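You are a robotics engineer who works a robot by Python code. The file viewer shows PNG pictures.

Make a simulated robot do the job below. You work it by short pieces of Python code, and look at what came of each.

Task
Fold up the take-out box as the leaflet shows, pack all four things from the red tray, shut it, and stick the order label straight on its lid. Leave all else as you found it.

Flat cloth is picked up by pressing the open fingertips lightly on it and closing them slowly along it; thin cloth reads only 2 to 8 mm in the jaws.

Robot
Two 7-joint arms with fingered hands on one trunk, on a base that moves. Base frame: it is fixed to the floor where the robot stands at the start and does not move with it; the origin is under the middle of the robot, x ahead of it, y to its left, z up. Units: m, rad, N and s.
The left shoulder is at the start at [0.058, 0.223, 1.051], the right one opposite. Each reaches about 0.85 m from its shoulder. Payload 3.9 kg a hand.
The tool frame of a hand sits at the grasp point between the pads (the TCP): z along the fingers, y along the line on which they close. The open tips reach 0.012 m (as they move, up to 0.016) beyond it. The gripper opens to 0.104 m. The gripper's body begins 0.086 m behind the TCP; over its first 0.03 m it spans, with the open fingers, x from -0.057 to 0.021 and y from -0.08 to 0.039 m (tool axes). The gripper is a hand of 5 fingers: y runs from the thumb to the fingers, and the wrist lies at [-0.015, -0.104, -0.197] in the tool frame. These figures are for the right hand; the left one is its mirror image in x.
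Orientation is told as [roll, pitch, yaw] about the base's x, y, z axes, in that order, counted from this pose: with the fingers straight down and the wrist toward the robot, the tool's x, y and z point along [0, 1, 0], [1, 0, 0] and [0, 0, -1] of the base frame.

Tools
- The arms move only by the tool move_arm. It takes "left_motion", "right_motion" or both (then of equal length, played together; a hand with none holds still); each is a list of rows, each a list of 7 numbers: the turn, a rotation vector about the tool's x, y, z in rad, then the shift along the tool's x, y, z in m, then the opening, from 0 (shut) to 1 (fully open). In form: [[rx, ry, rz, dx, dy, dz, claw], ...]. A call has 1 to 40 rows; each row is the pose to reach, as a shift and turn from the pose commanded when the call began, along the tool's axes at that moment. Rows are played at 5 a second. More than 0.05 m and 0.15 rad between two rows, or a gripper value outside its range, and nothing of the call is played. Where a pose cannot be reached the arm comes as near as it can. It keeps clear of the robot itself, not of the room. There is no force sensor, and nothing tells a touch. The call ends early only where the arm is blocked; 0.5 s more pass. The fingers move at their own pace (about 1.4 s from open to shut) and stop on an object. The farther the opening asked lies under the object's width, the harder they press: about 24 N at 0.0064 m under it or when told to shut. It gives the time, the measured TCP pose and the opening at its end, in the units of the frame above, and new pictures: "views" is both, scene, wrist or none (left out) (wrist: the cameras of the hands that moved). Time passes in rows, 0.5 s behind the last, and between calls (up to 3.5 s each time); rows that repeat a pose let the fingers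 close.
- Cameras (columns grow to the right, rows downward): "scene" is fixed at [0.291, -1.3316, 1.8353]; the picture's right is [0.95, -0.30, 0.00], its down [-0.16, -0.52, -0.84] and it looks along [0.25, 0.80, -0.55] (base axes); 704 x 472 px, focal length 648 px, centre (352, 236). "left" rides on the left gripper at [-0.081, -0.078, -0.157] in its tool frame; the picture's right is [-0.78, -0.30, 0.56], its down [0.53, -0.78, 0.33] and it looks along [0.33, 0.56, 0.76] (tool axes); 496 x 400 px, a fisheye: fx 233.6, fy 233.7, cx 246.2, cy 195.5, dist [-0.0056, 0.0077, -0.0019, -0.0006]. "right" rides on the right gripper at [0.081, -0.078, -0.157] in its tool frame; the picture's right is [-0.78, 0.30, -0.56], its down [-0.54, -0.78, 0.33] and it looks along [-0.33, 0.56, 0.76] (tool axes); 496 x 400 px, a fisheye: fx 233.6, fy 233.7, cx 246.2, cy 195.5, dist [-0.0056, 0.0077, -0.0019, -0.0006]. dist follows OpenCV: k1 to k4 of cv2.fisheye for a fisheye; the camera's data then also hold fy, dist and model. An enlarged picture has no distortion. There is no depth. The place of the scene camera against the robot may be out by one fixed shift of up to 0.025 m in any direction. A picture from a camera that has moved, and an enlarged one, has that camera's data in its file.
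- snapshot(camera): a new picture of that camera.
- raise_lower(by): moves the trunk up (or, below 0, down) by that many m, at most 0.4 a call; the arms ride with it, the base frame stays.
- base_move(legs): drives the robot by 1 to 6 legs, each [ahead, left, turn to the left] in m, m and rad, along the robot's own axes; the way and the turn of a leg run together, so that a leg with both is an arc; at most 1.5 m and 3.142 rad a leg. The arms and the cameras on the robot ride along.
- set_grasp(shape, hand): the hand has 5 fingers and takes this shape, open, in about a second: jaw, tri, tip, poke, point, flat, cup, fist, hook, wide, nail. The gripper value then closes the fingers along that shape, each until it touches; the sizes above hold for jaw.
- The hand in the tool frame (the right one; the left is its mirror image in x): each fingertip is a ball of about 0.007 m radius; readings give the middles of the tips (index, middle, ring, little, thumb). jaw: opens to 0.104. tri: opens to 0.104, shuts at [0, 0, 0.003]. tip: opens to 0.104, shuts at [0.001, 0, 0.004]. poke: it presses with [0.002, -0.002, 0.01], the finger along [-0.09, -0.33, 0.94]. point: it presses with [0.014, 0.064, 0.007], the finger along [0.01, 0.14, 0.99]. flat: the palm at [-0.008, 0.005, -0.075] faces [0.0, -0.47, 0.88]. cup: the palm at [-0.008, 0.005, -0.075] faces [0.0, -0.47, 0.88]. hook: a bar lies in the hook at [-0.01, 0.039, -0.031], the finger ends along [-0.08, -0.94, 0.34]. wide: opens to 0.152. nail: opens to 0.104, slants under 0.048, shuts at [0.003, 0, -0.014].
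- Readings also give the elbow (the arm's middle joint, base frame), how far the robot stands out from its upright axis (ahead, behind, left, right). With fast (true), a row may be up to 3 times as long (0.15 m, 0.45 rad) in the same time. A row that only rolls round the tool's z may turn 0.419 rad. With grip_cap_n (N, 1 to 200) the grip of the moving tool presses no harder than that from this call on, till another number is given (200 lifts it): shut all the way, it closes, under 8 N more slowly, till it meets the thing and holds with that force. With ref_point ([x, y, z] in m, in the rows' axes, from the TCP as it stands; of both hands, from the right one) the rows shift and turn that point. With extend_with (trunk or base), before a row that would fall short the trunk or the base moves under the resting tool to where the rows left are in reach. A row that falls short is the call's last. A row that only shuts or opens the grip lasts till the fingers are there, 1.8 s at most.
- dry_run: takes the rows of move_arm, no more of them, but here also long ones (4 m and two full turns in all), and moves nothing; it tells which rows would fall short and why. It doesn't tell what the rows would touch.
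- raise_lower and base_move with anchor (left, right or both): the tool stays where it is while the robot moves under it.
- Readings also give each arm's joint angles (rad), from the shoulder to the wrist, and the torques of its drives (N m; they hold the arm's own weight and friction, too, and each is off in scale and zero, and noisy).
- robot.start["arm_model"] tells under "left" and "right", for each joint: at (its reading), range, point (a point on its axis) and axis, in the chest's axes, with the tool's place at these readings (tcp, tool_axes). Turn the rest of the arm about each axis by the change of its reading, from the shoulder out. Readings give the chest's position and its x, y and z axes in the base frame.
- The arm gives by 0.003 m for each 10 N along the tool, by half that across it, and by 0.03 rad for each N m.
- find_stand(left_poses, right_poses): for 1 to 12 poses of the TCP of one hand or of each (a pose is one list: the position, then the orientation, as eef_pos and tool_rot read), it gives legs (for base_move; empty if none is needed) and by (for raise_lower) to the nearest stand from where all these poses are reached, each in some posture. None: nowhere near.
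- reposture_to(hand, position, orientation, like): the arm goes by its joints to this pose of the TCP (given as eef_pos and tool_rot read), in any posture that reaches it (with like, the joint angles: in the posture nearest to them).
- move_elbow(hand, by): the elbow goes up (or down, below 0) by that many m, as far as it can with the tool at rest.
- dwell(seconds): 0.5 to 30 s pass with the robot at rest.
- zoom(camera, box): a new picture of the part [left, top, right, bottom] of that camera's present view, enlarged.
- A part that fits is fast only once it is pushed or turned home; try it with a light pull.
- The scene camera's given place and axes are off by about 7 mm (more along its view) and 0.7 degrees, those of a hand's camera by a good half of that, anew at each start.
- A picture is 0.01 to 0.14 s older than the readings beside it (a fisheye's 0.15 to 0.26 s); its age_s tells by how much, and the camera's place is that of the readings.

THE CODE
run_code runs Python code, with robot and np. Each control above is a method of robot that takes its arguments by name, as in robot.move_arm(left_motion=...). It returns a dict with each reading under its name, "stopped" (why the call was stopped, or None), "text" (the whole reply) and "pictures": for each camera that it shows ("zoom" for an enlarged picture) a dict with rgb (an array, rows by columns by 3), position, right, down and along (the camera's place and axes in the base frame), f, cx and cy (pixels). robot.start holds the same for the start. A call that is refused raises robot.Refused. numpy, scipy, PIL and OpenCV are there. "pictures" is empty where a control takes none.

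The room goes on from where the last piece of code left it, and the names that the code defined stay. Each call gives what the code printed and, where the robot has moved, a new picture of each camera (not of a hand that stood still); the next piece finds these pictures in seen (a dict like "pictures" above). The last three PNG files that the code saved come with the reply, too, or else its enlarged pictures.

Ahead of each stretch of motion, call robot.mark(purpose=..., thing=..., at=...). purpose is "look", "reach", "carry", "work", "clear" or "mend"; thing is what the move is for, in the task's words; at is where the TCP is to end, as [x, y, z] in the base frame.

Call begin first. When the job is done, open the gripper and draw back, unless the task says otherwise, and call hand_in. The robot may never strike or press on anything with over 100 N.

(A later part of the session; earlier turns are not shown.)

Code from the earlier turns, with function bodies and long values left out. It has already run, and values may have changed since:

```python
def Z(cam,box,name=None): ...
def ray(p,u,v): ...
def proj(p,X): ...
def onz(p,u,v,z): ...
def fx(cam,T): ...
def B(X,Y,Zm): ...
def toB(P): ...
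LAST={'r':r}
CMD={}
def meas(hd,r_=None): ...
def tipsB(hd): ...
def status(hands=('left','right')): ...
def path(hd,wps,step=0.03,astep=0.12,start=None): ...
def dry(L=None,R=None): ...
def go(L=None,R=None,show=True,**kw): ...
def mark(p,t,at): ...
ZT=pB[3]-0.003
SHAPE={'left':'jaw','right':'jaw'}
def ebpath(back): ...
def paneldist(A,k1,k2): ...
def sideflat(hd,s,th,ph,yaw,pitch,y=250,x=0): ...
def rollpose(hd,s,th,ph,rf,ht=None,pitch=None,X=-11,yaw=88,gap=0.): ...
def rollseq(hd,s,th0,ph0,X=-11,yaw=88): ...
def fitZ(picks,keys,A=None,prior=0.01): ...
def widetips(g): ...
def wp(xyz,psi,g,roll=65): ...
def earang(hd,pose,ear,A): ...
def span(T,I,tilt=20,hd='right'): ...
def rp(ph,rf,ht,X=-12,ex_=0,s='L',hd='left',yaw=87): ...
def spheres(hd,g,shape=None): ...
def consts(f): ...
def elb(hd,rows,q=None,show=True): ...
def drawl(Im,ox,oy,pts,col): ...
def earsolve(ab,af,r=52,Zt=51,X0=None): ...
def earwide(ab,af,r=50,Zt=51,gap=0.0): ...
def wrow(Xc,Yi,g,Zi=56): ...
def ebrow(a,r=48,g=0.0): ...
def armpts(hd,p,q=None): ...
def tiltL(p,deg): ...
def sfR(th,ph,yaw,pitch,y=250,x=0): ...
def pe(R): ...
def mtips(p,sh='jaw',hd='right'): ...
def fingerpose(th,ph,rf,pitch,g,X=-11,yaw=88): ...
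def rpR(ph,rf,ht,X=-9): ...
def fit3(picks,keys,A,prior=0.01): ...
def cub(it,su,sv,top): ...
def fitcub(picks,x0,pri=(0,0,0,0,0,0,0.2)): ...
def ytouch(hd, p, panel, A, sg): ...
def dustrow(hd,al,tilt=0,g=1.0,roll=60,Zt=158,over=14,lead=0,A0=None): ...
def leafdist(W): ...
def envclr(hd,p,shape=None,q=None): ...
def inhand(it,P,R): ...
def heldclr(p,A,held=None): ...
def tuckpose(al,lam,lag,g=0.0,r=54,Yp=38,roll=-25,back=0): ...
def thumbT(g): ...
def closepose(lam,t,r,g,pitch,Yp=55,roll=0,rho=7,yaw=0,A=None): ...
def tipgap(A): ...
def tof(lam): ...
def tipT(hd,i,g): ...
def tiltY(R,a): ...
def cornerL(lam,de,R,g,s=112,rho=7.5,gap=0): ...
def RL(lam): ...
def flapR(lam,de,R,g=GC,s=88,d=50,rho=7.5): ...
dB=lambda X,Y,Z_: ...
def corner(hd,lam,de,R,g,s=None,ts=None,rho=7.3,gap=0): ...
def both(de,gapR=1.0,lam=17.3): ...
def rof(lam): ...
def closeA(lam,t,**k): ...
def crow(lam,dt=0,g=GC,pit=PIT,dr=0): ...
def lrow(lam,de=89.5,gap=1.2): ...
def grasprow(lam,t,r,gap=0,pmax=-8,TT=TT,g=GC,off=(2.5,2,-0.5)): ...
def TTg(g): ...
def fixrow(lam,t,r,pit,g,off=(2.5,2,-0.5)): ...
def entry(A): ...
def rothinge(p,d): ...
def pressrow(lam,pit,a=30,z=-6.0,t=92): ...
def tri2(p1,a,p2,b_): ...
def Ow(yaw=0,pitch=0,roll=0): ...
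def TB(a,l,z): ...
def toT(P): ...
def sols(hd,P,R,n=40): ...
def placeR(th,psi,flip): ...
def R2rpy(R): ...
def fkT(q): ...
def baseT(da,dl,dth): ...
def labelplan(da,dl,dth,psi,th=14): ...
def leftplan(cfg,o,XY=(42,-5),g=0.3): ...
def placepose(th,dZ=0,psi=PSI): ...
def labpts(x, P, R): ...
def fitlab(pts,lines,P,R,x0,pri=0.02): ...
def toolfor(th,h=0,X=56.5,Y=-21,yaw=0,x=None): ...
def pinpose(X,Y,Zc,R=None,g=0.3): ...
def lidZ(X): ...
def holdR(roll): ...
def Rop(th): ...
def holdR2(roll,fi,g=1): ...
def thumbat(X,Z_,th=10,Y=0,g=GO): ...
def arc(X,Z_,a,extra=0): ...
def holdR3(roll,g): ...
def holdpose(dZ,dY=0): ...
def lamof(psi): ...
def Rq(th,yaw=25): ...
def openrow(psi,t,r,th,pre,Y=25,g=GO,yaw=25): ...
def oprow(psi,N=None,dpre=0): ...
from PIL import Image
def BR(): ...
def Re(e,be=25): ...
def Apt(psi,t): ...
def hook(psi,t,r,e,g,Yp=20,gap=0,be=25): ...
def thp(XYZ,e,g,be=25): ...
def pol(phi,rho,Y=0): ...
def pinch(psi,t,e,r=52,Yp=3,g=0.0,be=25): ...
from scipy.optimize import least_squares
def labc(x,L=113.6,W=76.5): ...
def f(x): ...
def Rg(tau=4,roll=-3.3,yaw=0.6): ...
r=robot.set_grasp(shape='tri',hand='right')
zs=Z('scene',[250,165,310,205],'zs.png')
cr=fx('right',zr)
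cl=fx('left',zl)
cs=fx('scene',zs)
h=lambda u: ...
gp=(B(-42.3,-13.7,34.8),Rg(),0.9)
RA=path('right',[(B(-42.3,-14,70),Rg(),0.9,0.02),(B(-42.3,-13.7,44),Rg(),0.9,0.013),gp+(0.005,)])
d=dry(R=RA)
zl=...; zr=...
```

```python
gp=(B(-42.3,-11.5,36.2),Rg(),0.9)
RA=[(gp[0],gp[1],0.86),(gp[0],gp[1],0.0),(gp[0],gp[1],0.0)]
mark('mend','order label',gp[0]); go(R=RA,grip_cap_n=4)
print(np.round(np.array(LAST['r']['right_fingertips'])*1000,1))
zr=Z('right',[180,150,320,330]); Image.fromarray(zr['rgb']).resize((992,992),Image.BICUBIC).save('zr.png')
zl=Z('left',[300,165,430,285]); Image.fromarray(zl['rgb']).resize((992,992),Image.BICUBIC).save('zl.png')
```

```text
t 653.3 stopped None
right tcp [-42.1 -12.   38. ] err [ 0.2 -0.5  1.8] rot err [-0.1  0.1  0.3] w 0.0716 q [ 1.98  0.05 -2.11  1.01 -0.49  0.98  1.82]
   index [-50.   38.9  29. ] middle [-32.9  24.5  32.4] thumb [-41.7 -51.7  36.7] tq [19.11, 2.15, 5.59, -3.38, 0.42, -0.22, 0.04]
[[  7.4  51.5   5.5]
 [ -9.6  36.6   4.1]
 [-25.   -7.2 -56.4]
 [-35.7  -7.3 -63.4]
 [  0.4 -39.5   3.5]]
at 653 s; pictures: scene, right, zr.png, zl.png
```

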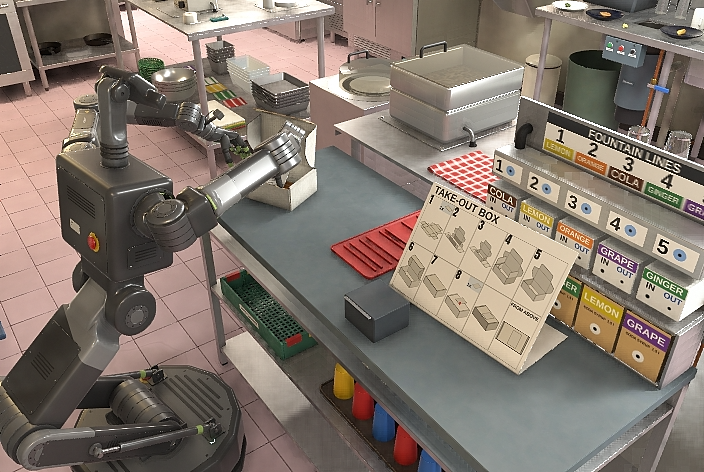

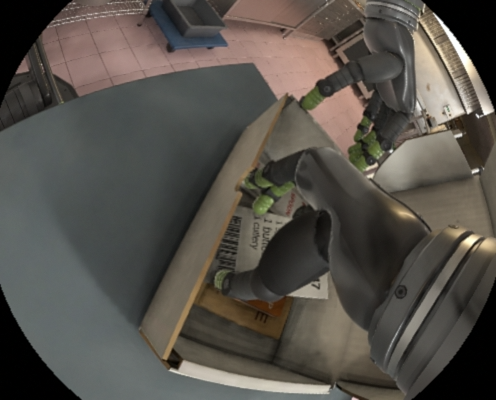

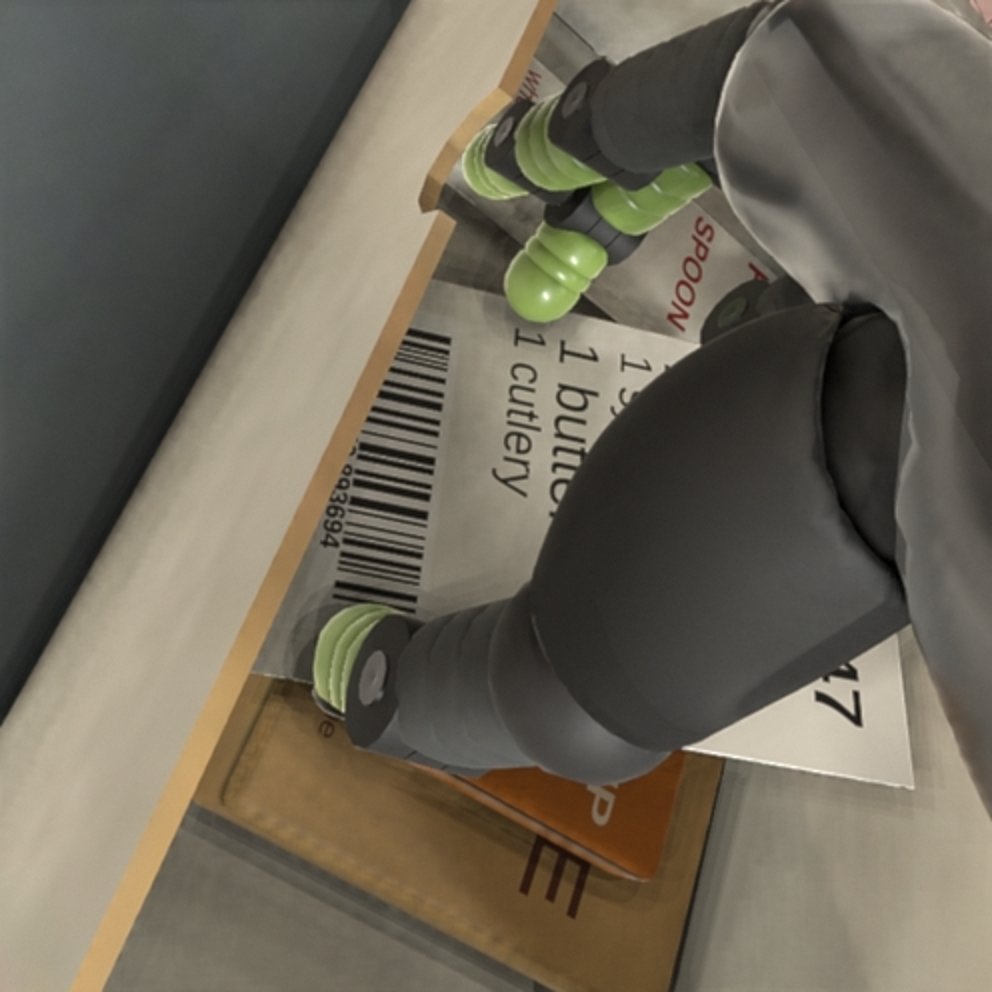

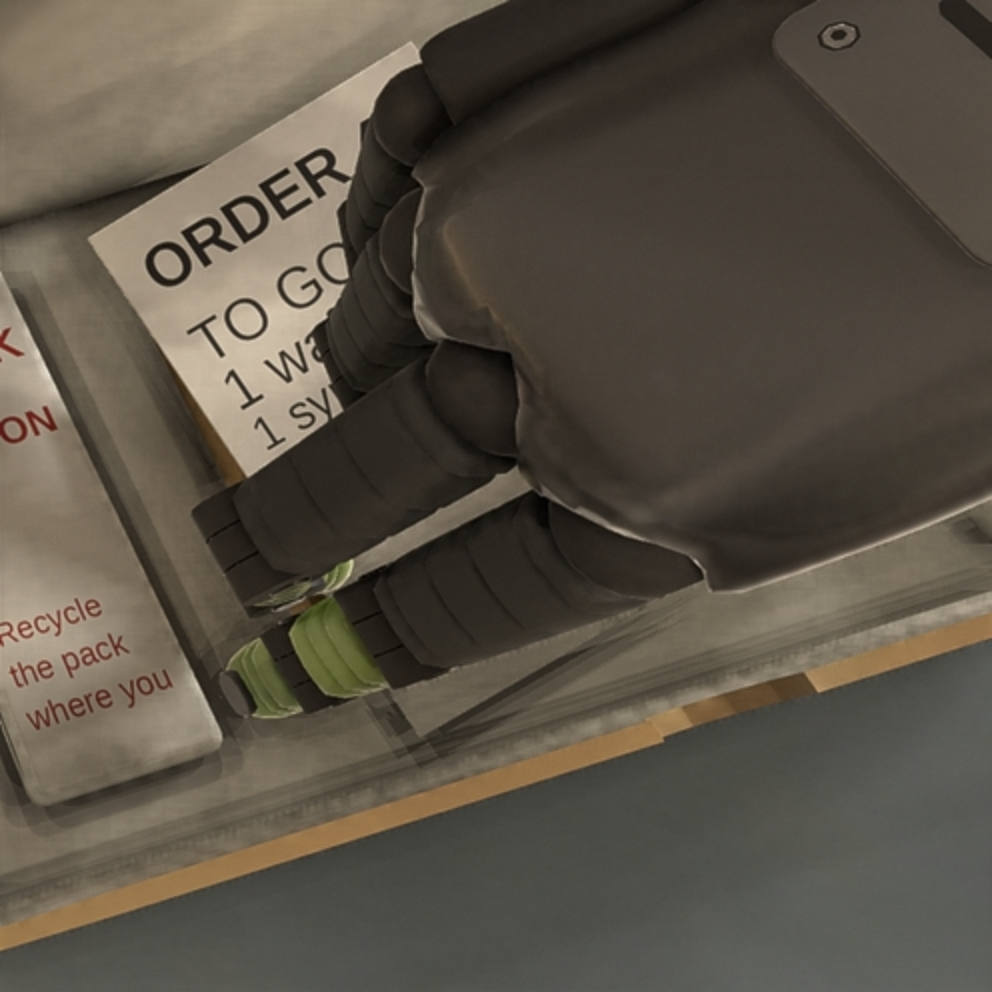

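```python
zr=Z('right',[195,170,345,330]); Image.fromarray(zr['rgb']).resize((992,992),Image.BICUBIC).save('zr.png')
zs=Z('scene',[250,165,310,205],'zs.png')
zr2=Z('right',[195,250,265,320]); Image.fromarray(zr2['rgb']).resize((992,992),Image.BICUBIC).save('zr2.png')
status(('right',))
```

```text
t 653.3 stopped None
right tcp [-42.1 -12.   38. ] err [ 0.2 -0.5  1.8] rot err [-0.1  0.1  0.3] w 0.0716 q [ 1.98  0.05 -2.11  1.01 -0.49  0.98  1.82]
   index [-50.   38.9  29. ] middle [-32.9  24.5  32.4] thumb [-41.7 -51.7  36.7] tq [19.11, 2.15, 5.59, -3.38, 0.42, -0.22, 0.04]
at 653 s; pictures: zr.png, zs.png, zr2.png
```

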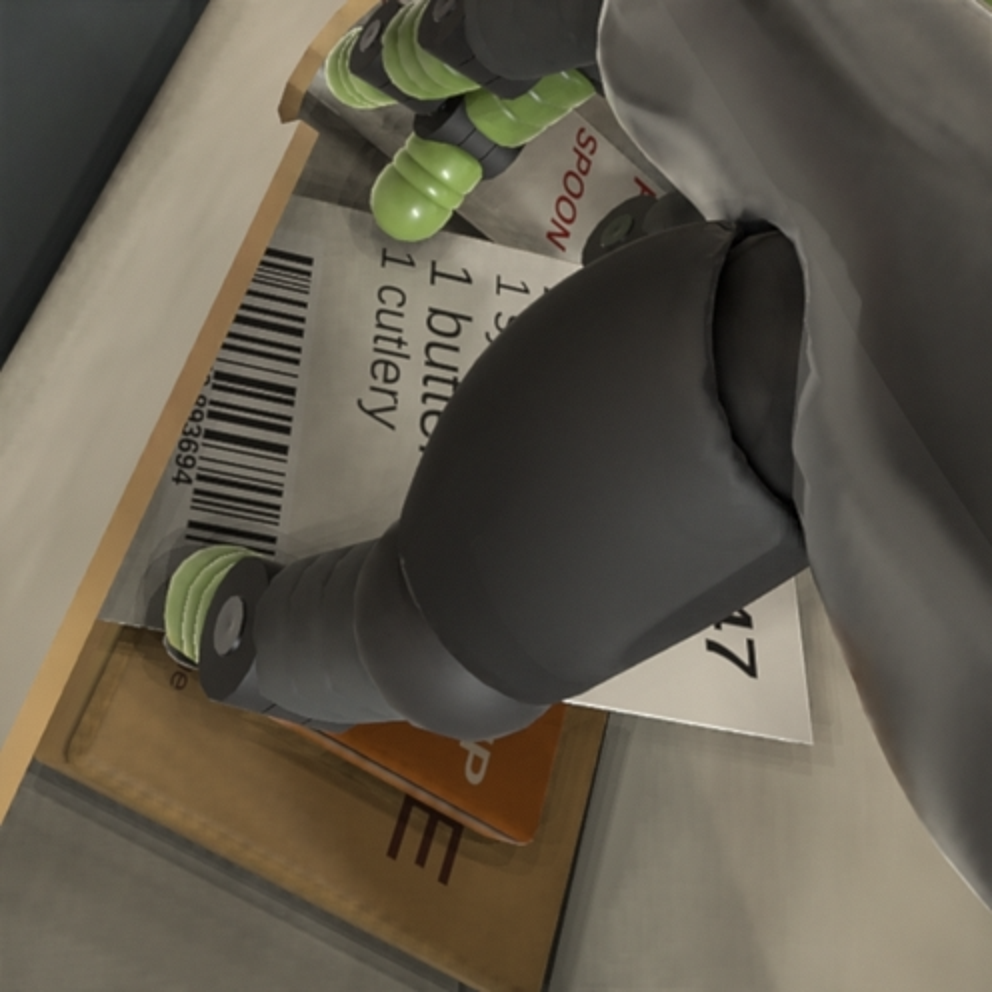

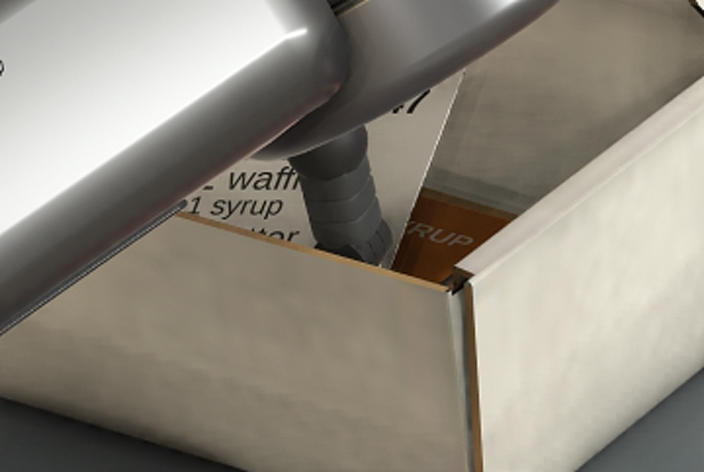

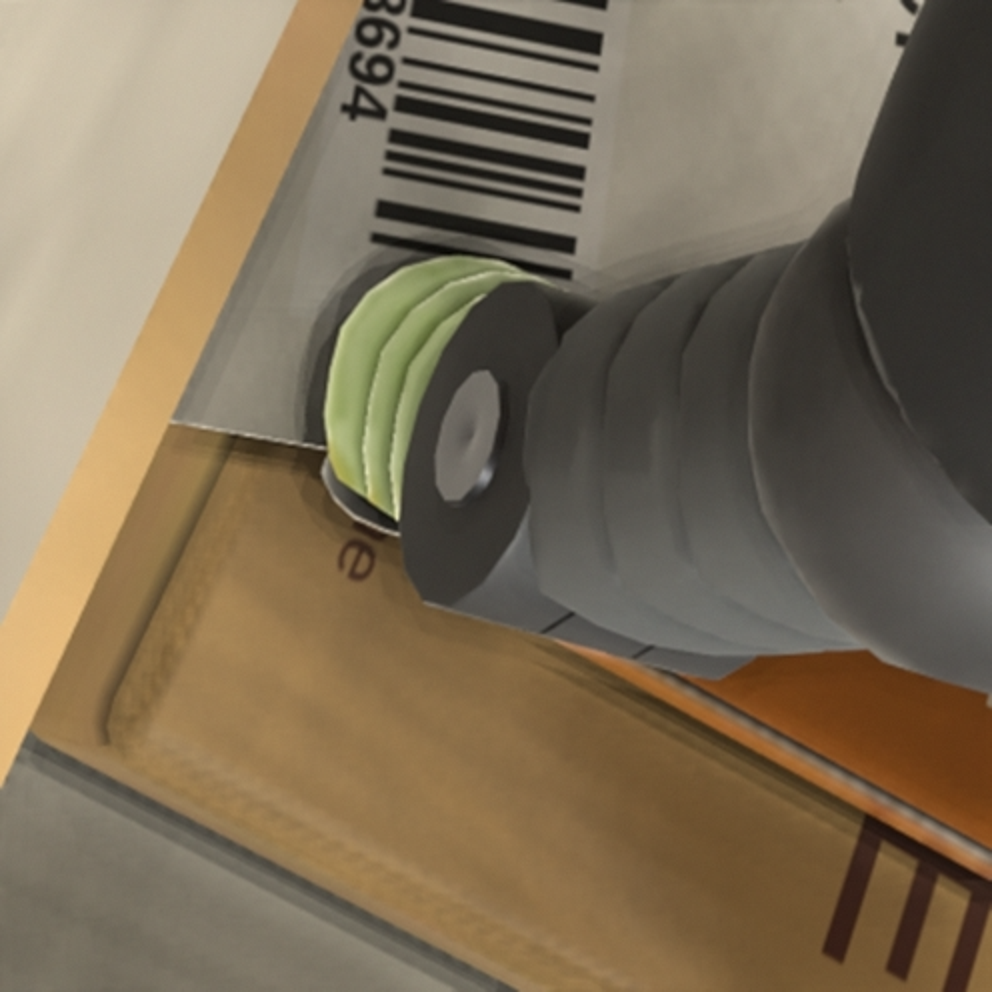

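```python
cr=fx('right',zr); cl=fx('left',zl); cs=fx('scene',zs); cr2=fx('right',zr2)
def ptline(c,Pa,Pb,u,v):
    a=np.array(proj(c,B(*Pa))[:2]); b=np.array(proj(c,B(*Pb))[:2]); d=(b-a)/np.linalg.norm(b-a); w=np.array([u,v])-a
    return (w[0]*d[1]-w[1]*d[0])/c['f']*250
obs=[(cl,h(89),h(238),0),(cl,h(412),h(41),1),(cr,h(812),h(743),1),(cs,465,72,1)]
lines=[(cr,h(293),h(196),0,2),(cr,h(580),h(266),0,2),(cr,h(103),h(621),1,3),(cr,h(565),h(703),1,3),(cl,h(243),h(478),0,2),(cs,393,268,1,3)]
def f(x):
    C=labc(x,113.6,75.5); r=[]
    for c,u,v,i in obs:
        p=proj(c,B(*C[i])); r+=list((np.array(p[:2])-[u,v])/c['f']*np.linalg.norm(B(*C[i])-c['position'])*1000)
    for c,u,v,i,j in lines: r.append(ptline(c,C[i],C[j],u,v))
    return r
s=least_squares(f,[0,-16,40,0,-15,5]); print(s.x.round(1),np.round(s.fun,1)); print(np.round(labc(s.x,113.6,75.5),1))
m=meas('right')
def ontoolx(c,u,v,x):
    o=m[1].T@(np.array(c['position'])-m[0]); d=m[1].T@ray(c,u,v); t=(x/1000-o[0])/d[0]; return ((o+t*d)*1000).round(1)
print('thumb IP',[ontoolx(cr2,h(467),h(435),x) for x in (7,9,11)])
print('index DIP',[ontoolx(cr,h(370),h(35),x) for x in (13,15,17)],'PIP',[ontoolx(cr,h(443),h(8),x) for x in (15,17,19)])
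```

```text
[ -8.3  -8.1  39.4  -9.1 -23.4  13.8] [ 0.1 -0.2 -0.6  1.4 -1.2  0.8 -0.1 -2.6 -0.2 -0.   0.3 -0.2 -0.4  0.1]
[[ 35.7  41.1  56.5]
 [ 48.9 -32.4  67.5]
 [-65.5  16.2  11.3]
 [-52.3 -57.3  22.3]]
thumb IP [array([  7. , -44.5, -16.4]), array([  9. , -45.5, -20.4]), array([ 11. , -46.4, -24.3])]
index DIP [array([13. , 56. , -5.8]), array([ 15. ,  51.9, -10.4]), array([ 17. ,  47.8, -15. ])] PIP [array([ 15. ,  45.3, -32.5]), array([ 17. ,  41.4, -36.4]), array([ 19. ,  37.5, -40.3])]
at 653 s; pictures: none, as the robot has not moved
```

```python
zl2=Z('left',[280,205,350,275]); Image.fromarray(zl2['rgb']).resize((992,992),Image.BICUBIC).save('zl2.png')
zr3=Z('right',[235,155,325,235]); Image.fromarray(zr3['rgb']).resize((992,992),Image.BICUBIC).save('zr3.png')
```

```text
at 653 s; pictures: zl2.png, zr3.png
```

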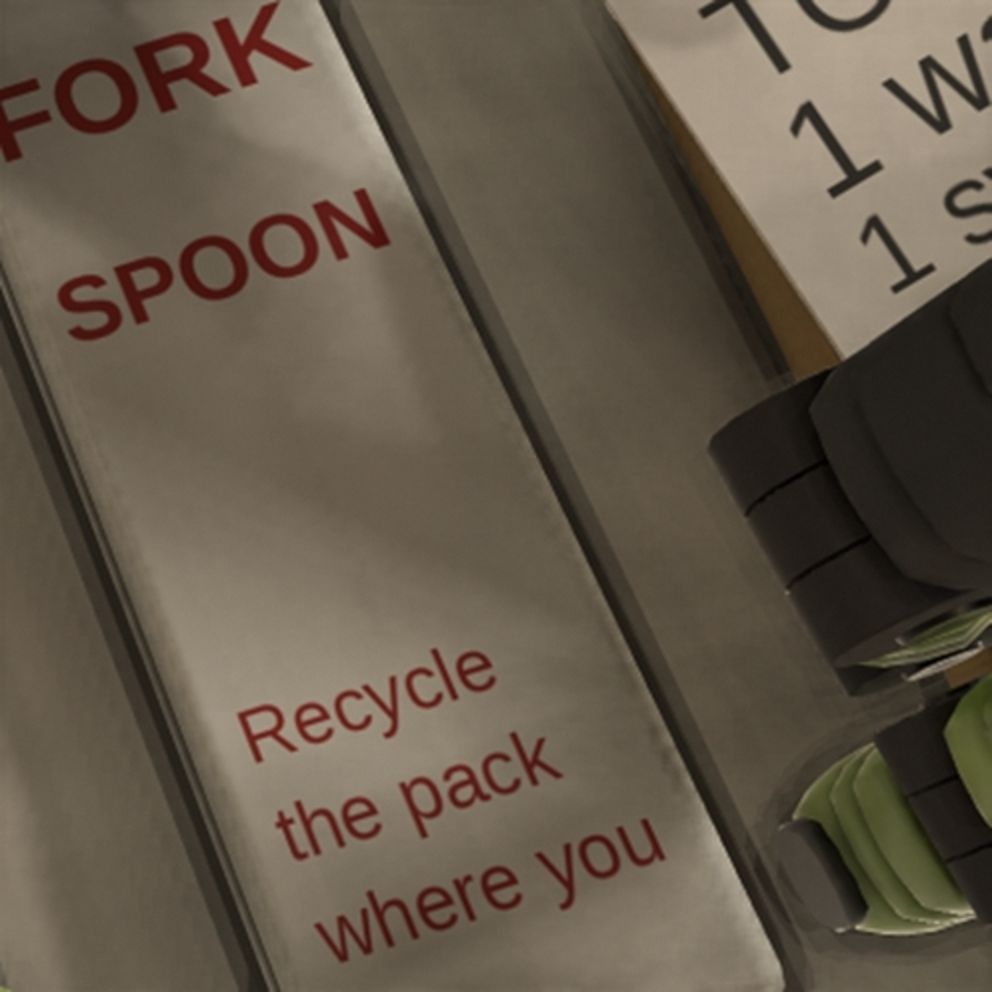

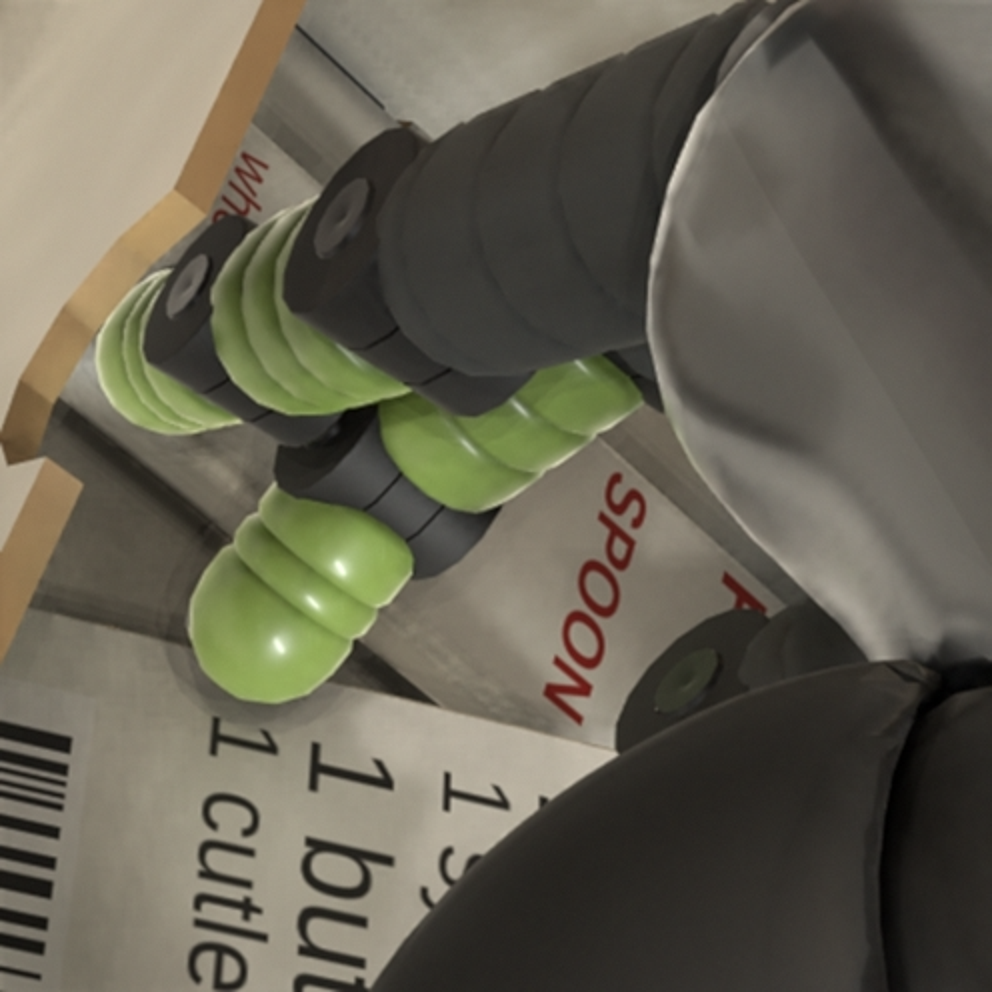

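```python
cl2=fx('left',zl2); cr3=fx('right',zr3)
for nm,a,b in [('N br',(391,243),(545,700)),('N tr',(367,190),(578,724)),('w tl',(316,930),(268,163)),('index tip',(865,850),(165,355))]:
    o=tri2(cl2,(h(a[0]),h(a[1])),cr3,(h(b[0]),h(b[1]))); print(nm,toB(o[0]).round(1),o[1])
print([toB(onz(cl2,h(u),h(v),ZT+0.0145)).round(1) for u,v in [(700,790),(540,470),(330,10)]])
print(LAST['r']['text'])
```

```text
N br [14.5 53.4 14.3] 0.2
N tr [19.9 53.5 14.5] 0.8
w tl [-41.1  84.4  14.8] 0.7
index tip [-50.4  44.4  29.8] 0.7
[array([-39.8,  49.8,  14.5]), array([-10.1,  50.1,  14.5]), array([39.4, 48.8, 14.5])]
time: 653.3
left_eef_pos: [0.5157, 0.6248, 0.8797]
left_tool_rot: [-0.451, 0.024, 0.814]
left_width: 0.089
left_shape: jaw
left_fingertips: [[-0.0066, 0.0534, 0.0052], [0.011, 0.0499, 0.0044], [0.028, 0.0518, 0.0009], [0.0431, 0.052, -0.0167], [-0.0049, -0.0497, 0.003]]
left_joint angles: [1.864, 1.072, -1.682, 1.993, 1.066, -1.0, 1.571]
left_joint torques: [4.94, -2.7, 0.78, 1.09, 0.28, -0.63, -0.32]
left_elbow: [0.0875, 0.7291, 1.0618]
right_eef_pos: [0.5857, 0.5033, 0.828]
right_tool_rot: [-0.067, 0.057, 2.359]
right_width: 0.0716
right_shape: tri
right_fingertips: [[0.0074, 0.0515, 0.0055], [-0.0096, 0.0366, 0.0041], [-0.025, -0.0072, -0.0564], [-0.0357, -0.0073, -0.0634], [0.0004, -0.0395, 0.0035]]
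right_joint angles: [1.983, 0.047, -2.112, 1.011, -0.494, 0.984, 1.815]
right_joint torques: [19.11, 2.15, 5.59, -3.38, 0.42, -0.22, 0.04]
right_elbow: [0.5611, 0.1576, 1.1114]
right joints allow a turn about the tool's z of: [0.873, -0.524]
trunk travel left (down, up): [-0.171, 0.221]
robot x, y, heading: [0.1207, 0.1719, 0.486]
stands out: [0.65, 0.426, 0.572, 0.3]
chest position: [0.1394, 0.1851, 1.0515]
chest axes: [[0.8681, 0.4641, -0.176], [-0.4716, 0.8818, -0.0015], [0.1546, 0.0843, 0.9844]]
at 653 s; pictures: none, as the robot has not moved
```

```python
P,R,_=CMD['right']
RA=[(P,R,g) for g in (0.74,0.79,0.85,0.92,1.0)]
mark('mend','order label',P); go(R=RA)
print(np.round(np.array(LAST['r']['right_fingertips'])*1000,1))
zr=Z('right',[195,170,345,330]); Image.fromarray(zr['rgb']).resize((992,992),Image.BICUBIC).save('zr.png')
zl=Z('left',[300,165,430,285]); Image.fromarray(zl['rgb']).resize((992,992),Image.BICUBIC).save('zl.png')
zs=Z('scene',[250,165,310,205],'zs.png')
```

```text
t 660.0 stopped None
right tcp [-42.3 -12.   38.1] err [ 0.  -0.5  1.9] rot err [-0.1  0.1  0.3] w 0.0989 q [ 1.98  0.05 -2.11  1.01 -0.49  0.98  1.81]
   index [-52.4  45.9  31.8] middle [-34.1  46.   31.1] thumb [-41.1 -71.2  38.9] tq [17.95, 1.73, 5.43, -3.9, 0.47, -0.14, 0.04]
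[[  9.4  58.3   2.3]
 [ -8.8  58.2   4.2]
 [-24.5  -7.3 -55.3]
 [-36.1  -7.7 -61.4]
 [ -0.1 -59.1   2.5]]
at 660 s; pictures: scene, right, zr.png, zl.png, zs.png
```

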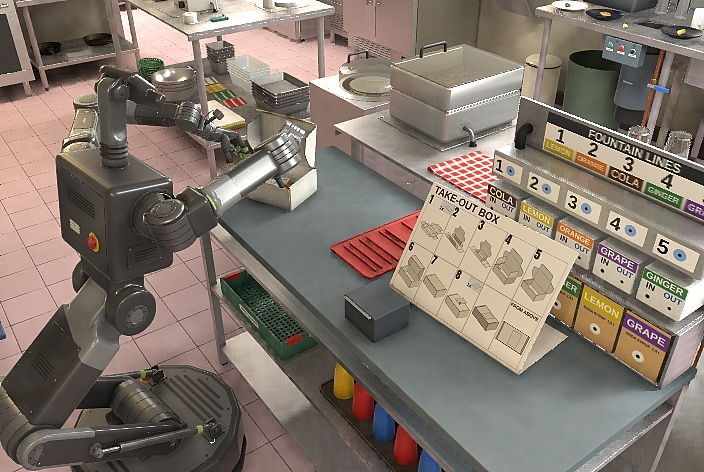

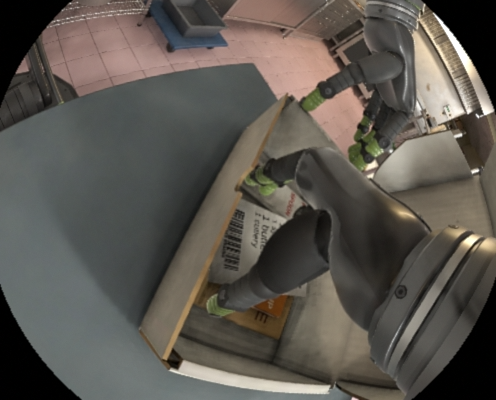

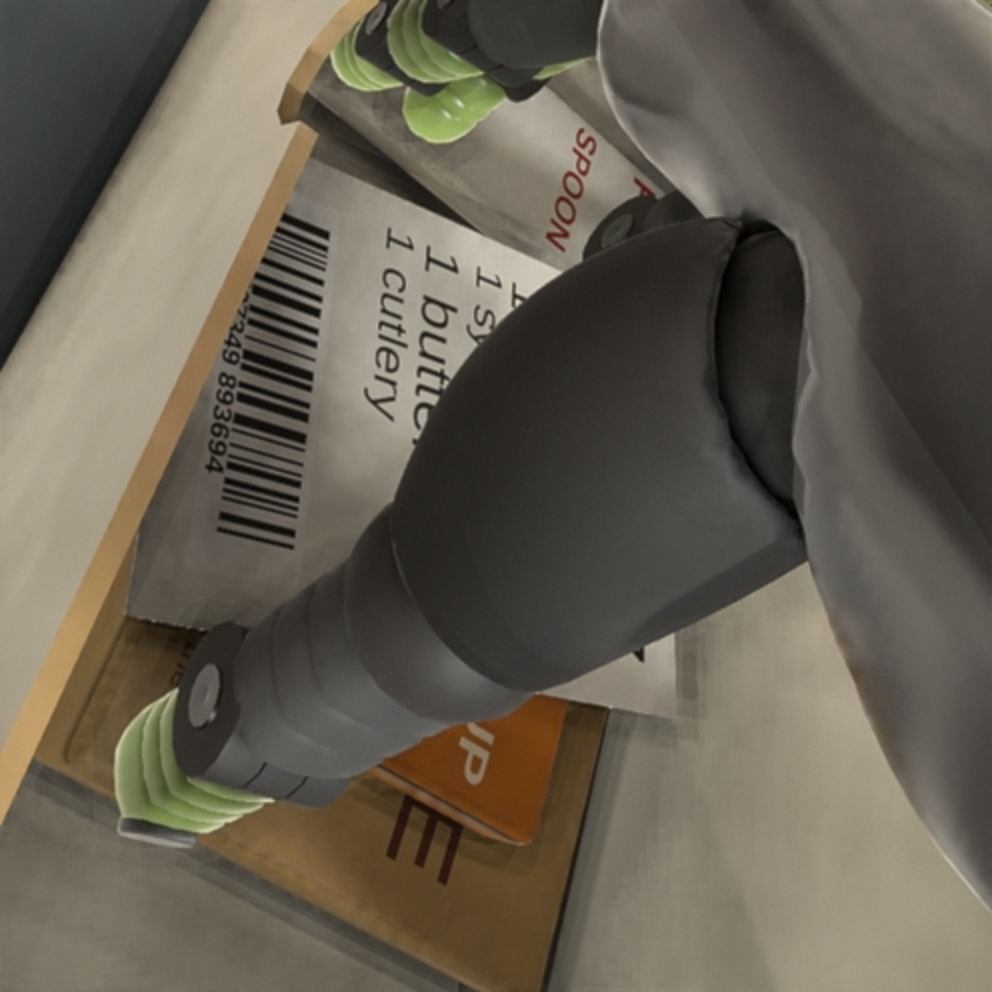

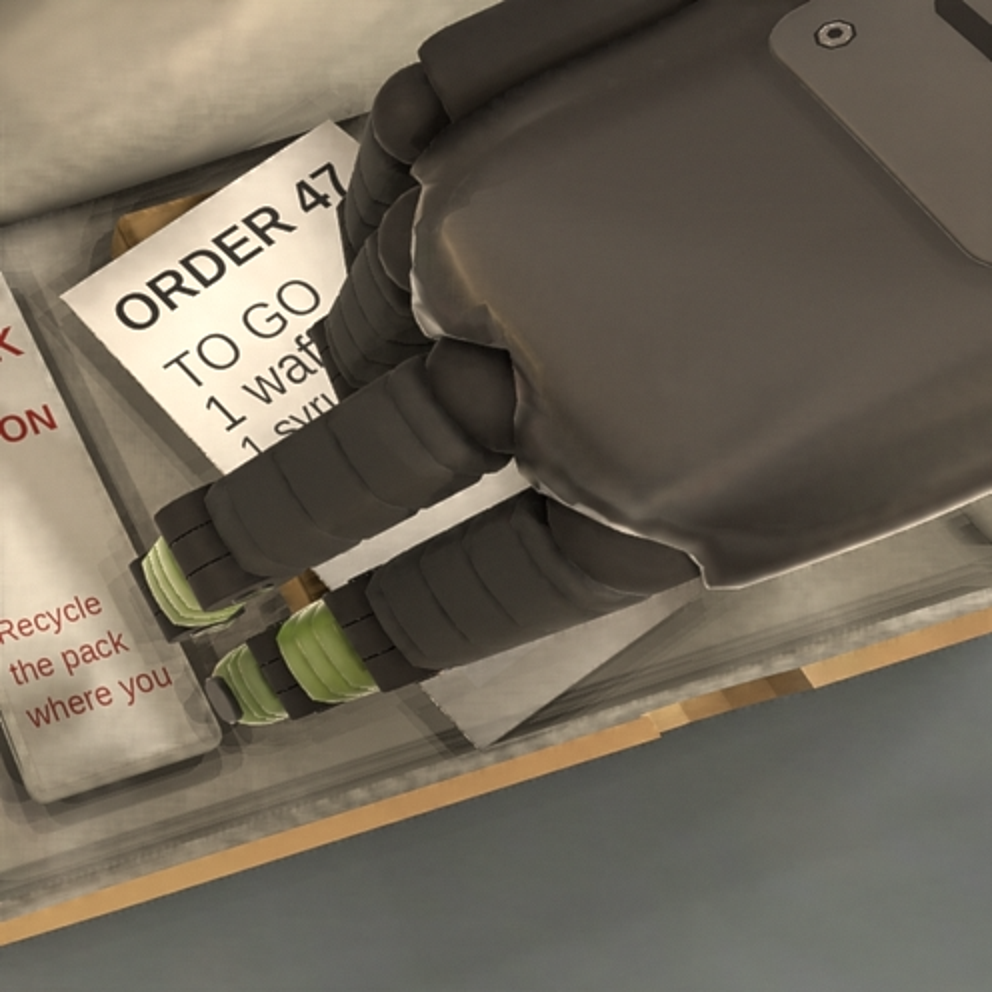

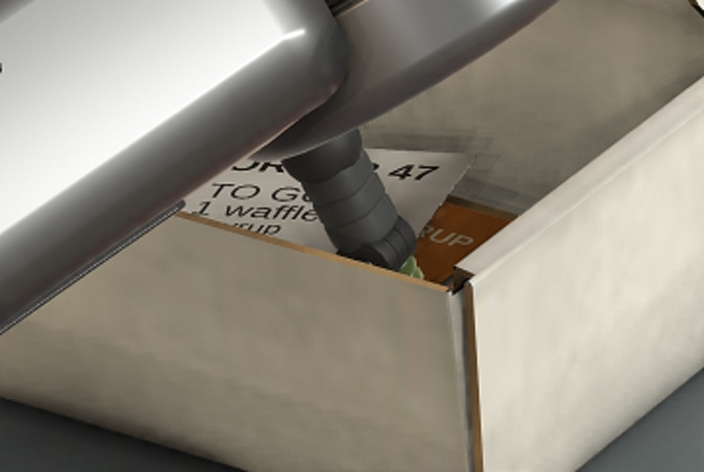

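```python
cr=fx('right',zr); cl=fx('left',zl); cs=fx('scene',zs)
obs=[(cl,h(60),h(296),0),(cl,h(330),h(121),1),(cl,h(480),h(750),2),(cr,h(126),h(615),3),(cr,h(676),h(717),1),(cs,473,154,1)]
lines=[(cr,h(312),h(159),0,2),(cr,h(560),h(270),0,2)]
s=least_squares(f,[0,-16,35,0,0,12]); print(s.x.round(1),np.round(s.fun,1)); C=np.array(labc(s.x,113.6,75.5)); print(C.round(1))
for X in (-50,-43,-36,-30):
    tl_=(X-C[2,0])/(C[0,0]-C[2,0]); tr_=(X-C[3,0])/(C[1,0]-C[3,0]); print(X,(C[2]+tl_*(C[0]-C[2])).round(1),(C[3]+tr_*(C[1]-C[3])).round(1))
m=meas('right')
print('thumb outline',[ontoolx(cr,h(u),h(v),0) for u,v in [(120,826),(195,840),(272,803),(178,690)]])
```

```text
[-8.8 -6.2 34.  -4.2  1.4 14.4] [-0.  -0.3 -0.4 -0.7  0.4 -0.1 -0.2 -0.6 -1.  -0.2 -0.2 -0.7 -0.1 -0.5]
[[ 36.7  44.4  29.8]
 [ 55.6 -28.4  35.3]
 [-73.3  16.1  32.7]
 [-54.4 -56.8  38.2]]
-50 [-50.   22.1  32.1] [-50.  -55.6  38.1]
-43 [-43.   23.9  31.9] [-43.  -53.8  37.9]
-36 [-36.   25.7  31.7] [-36.  -52.   37.7]
-30 [-30.   27.3  31.5] [-30.  -50.5  37.6]
thumb outline [array([  0. , -66.8,   7.6]), array([  0. , -66.6, -12.6]), array([  0. , -61.6, -26.6]), array([  0. , -49.8,   5. ])]
at 660 s; pictures: none, as the robot has not moved
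```

```python
Pg=B(-39.7,-10.5,31.6); Rg2=Rg(4,-3.3,4)
RA=[((CMD['right'][0]+Pg)/2,Rg(4,-3.3,2.3),0.95),(Pg,Rg2,0.90),(Pg,Rg2,0.84)]
mark('mend','order label',Pg); go(R=RA)
print(np.round(np.array(LAST['r']['right_fingertips'])*1000,1))
zr=Z('right',[195,160,345,330]); Image.fromarray(zr['rgb']).resize((992,992),Image.BICUBIC).save('zr.png')
zl=Z('left',[300,165,430,285]); Image.fromarray(zl['rgb']).resize((992,992),Image.BICUBIC).save('zl.png')
```

```text
t 662.1 stopped None
right tcp [-39.1 -11.2  33. ] err [ 0.6 -0.7  1.4] rot err [-0.2  0.1  0.3] w 0.0904 q [ 1.95  0.02 -2.1   0.94 -0.5   1.04  1.75]
   index [-51.   37.5  24.8] middle [-33.5  39.2  26.2] thumb [-35.6 -60.9  32.9] tq [18.6, 1.99, 5.49, -3.32, 0.54, -0.09, 0.04]
[[  8.5  49.9   4.7]
 [ -9.1  50.2   4.4]
 [-24.5  -7.3 -55.3]
 [-36.1  -7.7 -61.4]
 [  0.4 -49.7   3. ]]
at 662 s; pictures: scene, right, zr.png, zl.png
```

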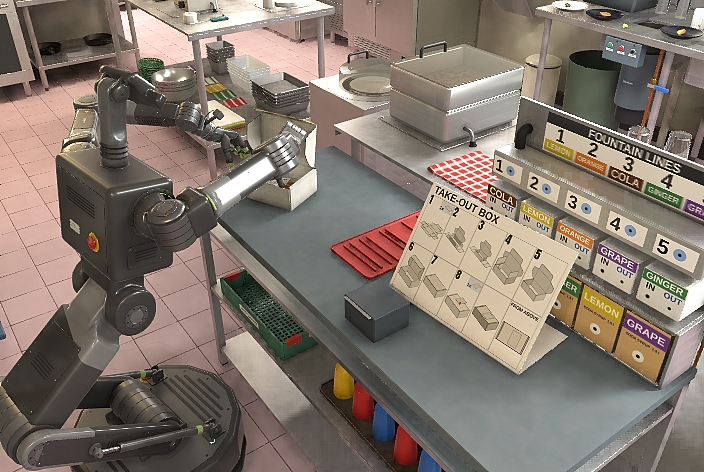

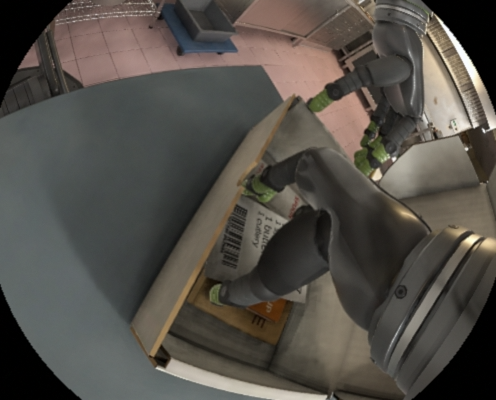

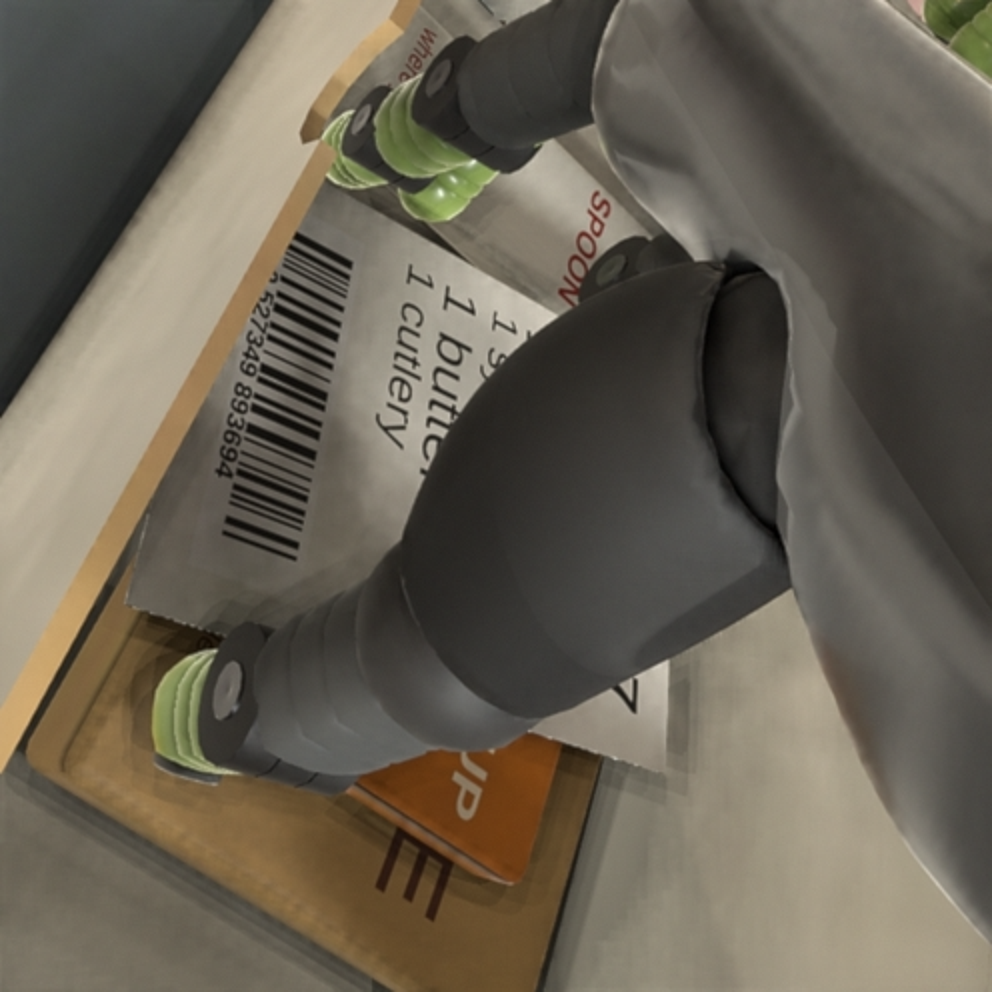

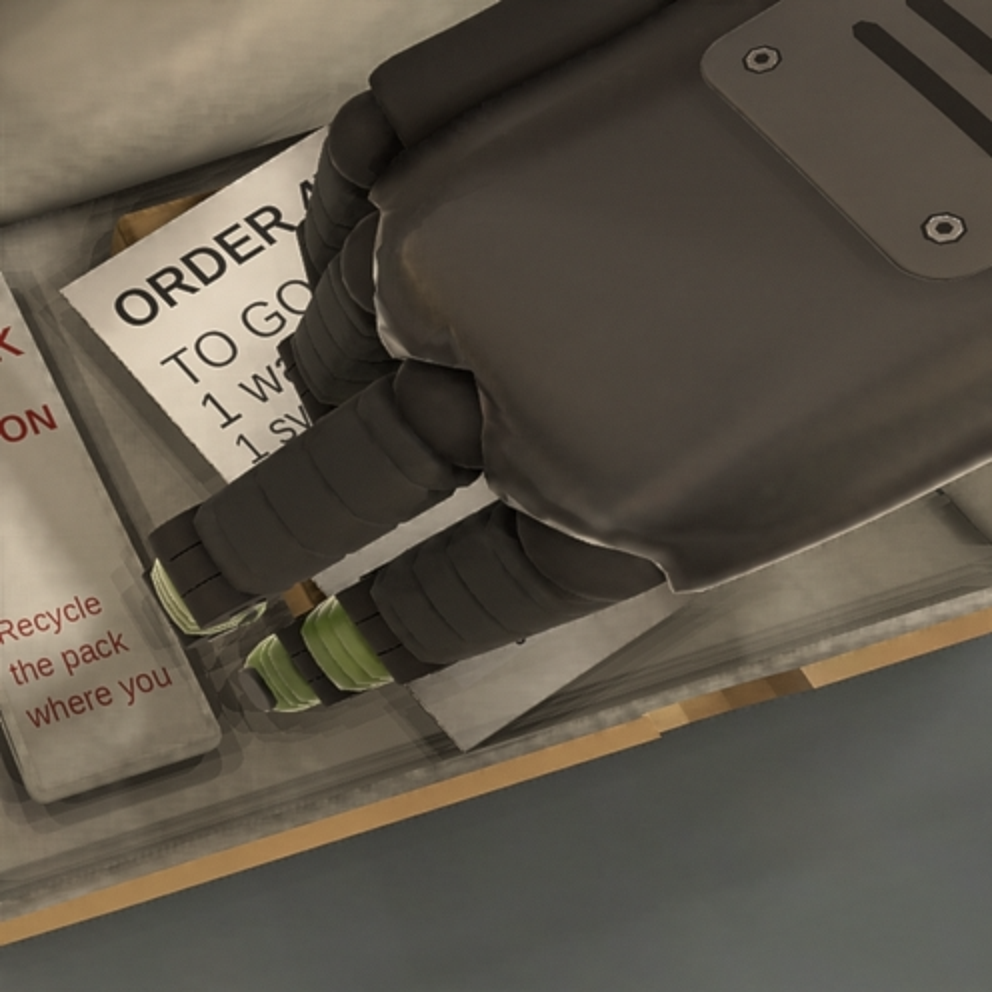

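```python
RA=[(Pg,Rg2,0.79),(Pg,Rg2,0.73)]
go(R=RA)
print(np.round(np.array(LAST['r']['right_fingertips'])*1000,1))
zr=Z('right',[195,160,345,330]); Image.fromarray(zr['rgb']).resize((992,992),Image.BICUBIC).save('zr.png')
zl=Z('left',[300,165,430,285]); Image.fromarray(zl['rgb']).resize((992,992),Image.BICUBIC).save('zl.png')
```

```text
t 663.9 stopped None
right tcp [-39.2 -11.1  33. ] err [ 0.5 -0.6  1.4] rot err [-0.2  0.1  0.3] w 0.074 q [ 1.95  0.02 -2.1   0.94 -0.5   1.04  1.75]
   index [-51.1  33.4  24.4] middle [-33.2  30.3  26.8] thumb [-35.6 -52.8  32.4] tq [18.35, 1.72, 5.63, -3.41, 0.5, -0.08, 0.02]
[[  8.9  45.7   5.3]
 [ -8.8  41.2   4.3]
 [-24.6  -7.1 -58.3]
 [-36.6  -8.5 -63.7]
 [ -0.3 -41.7   3. ]]
at 664 s; pictures: scene, right, zr.png, zl.png
```

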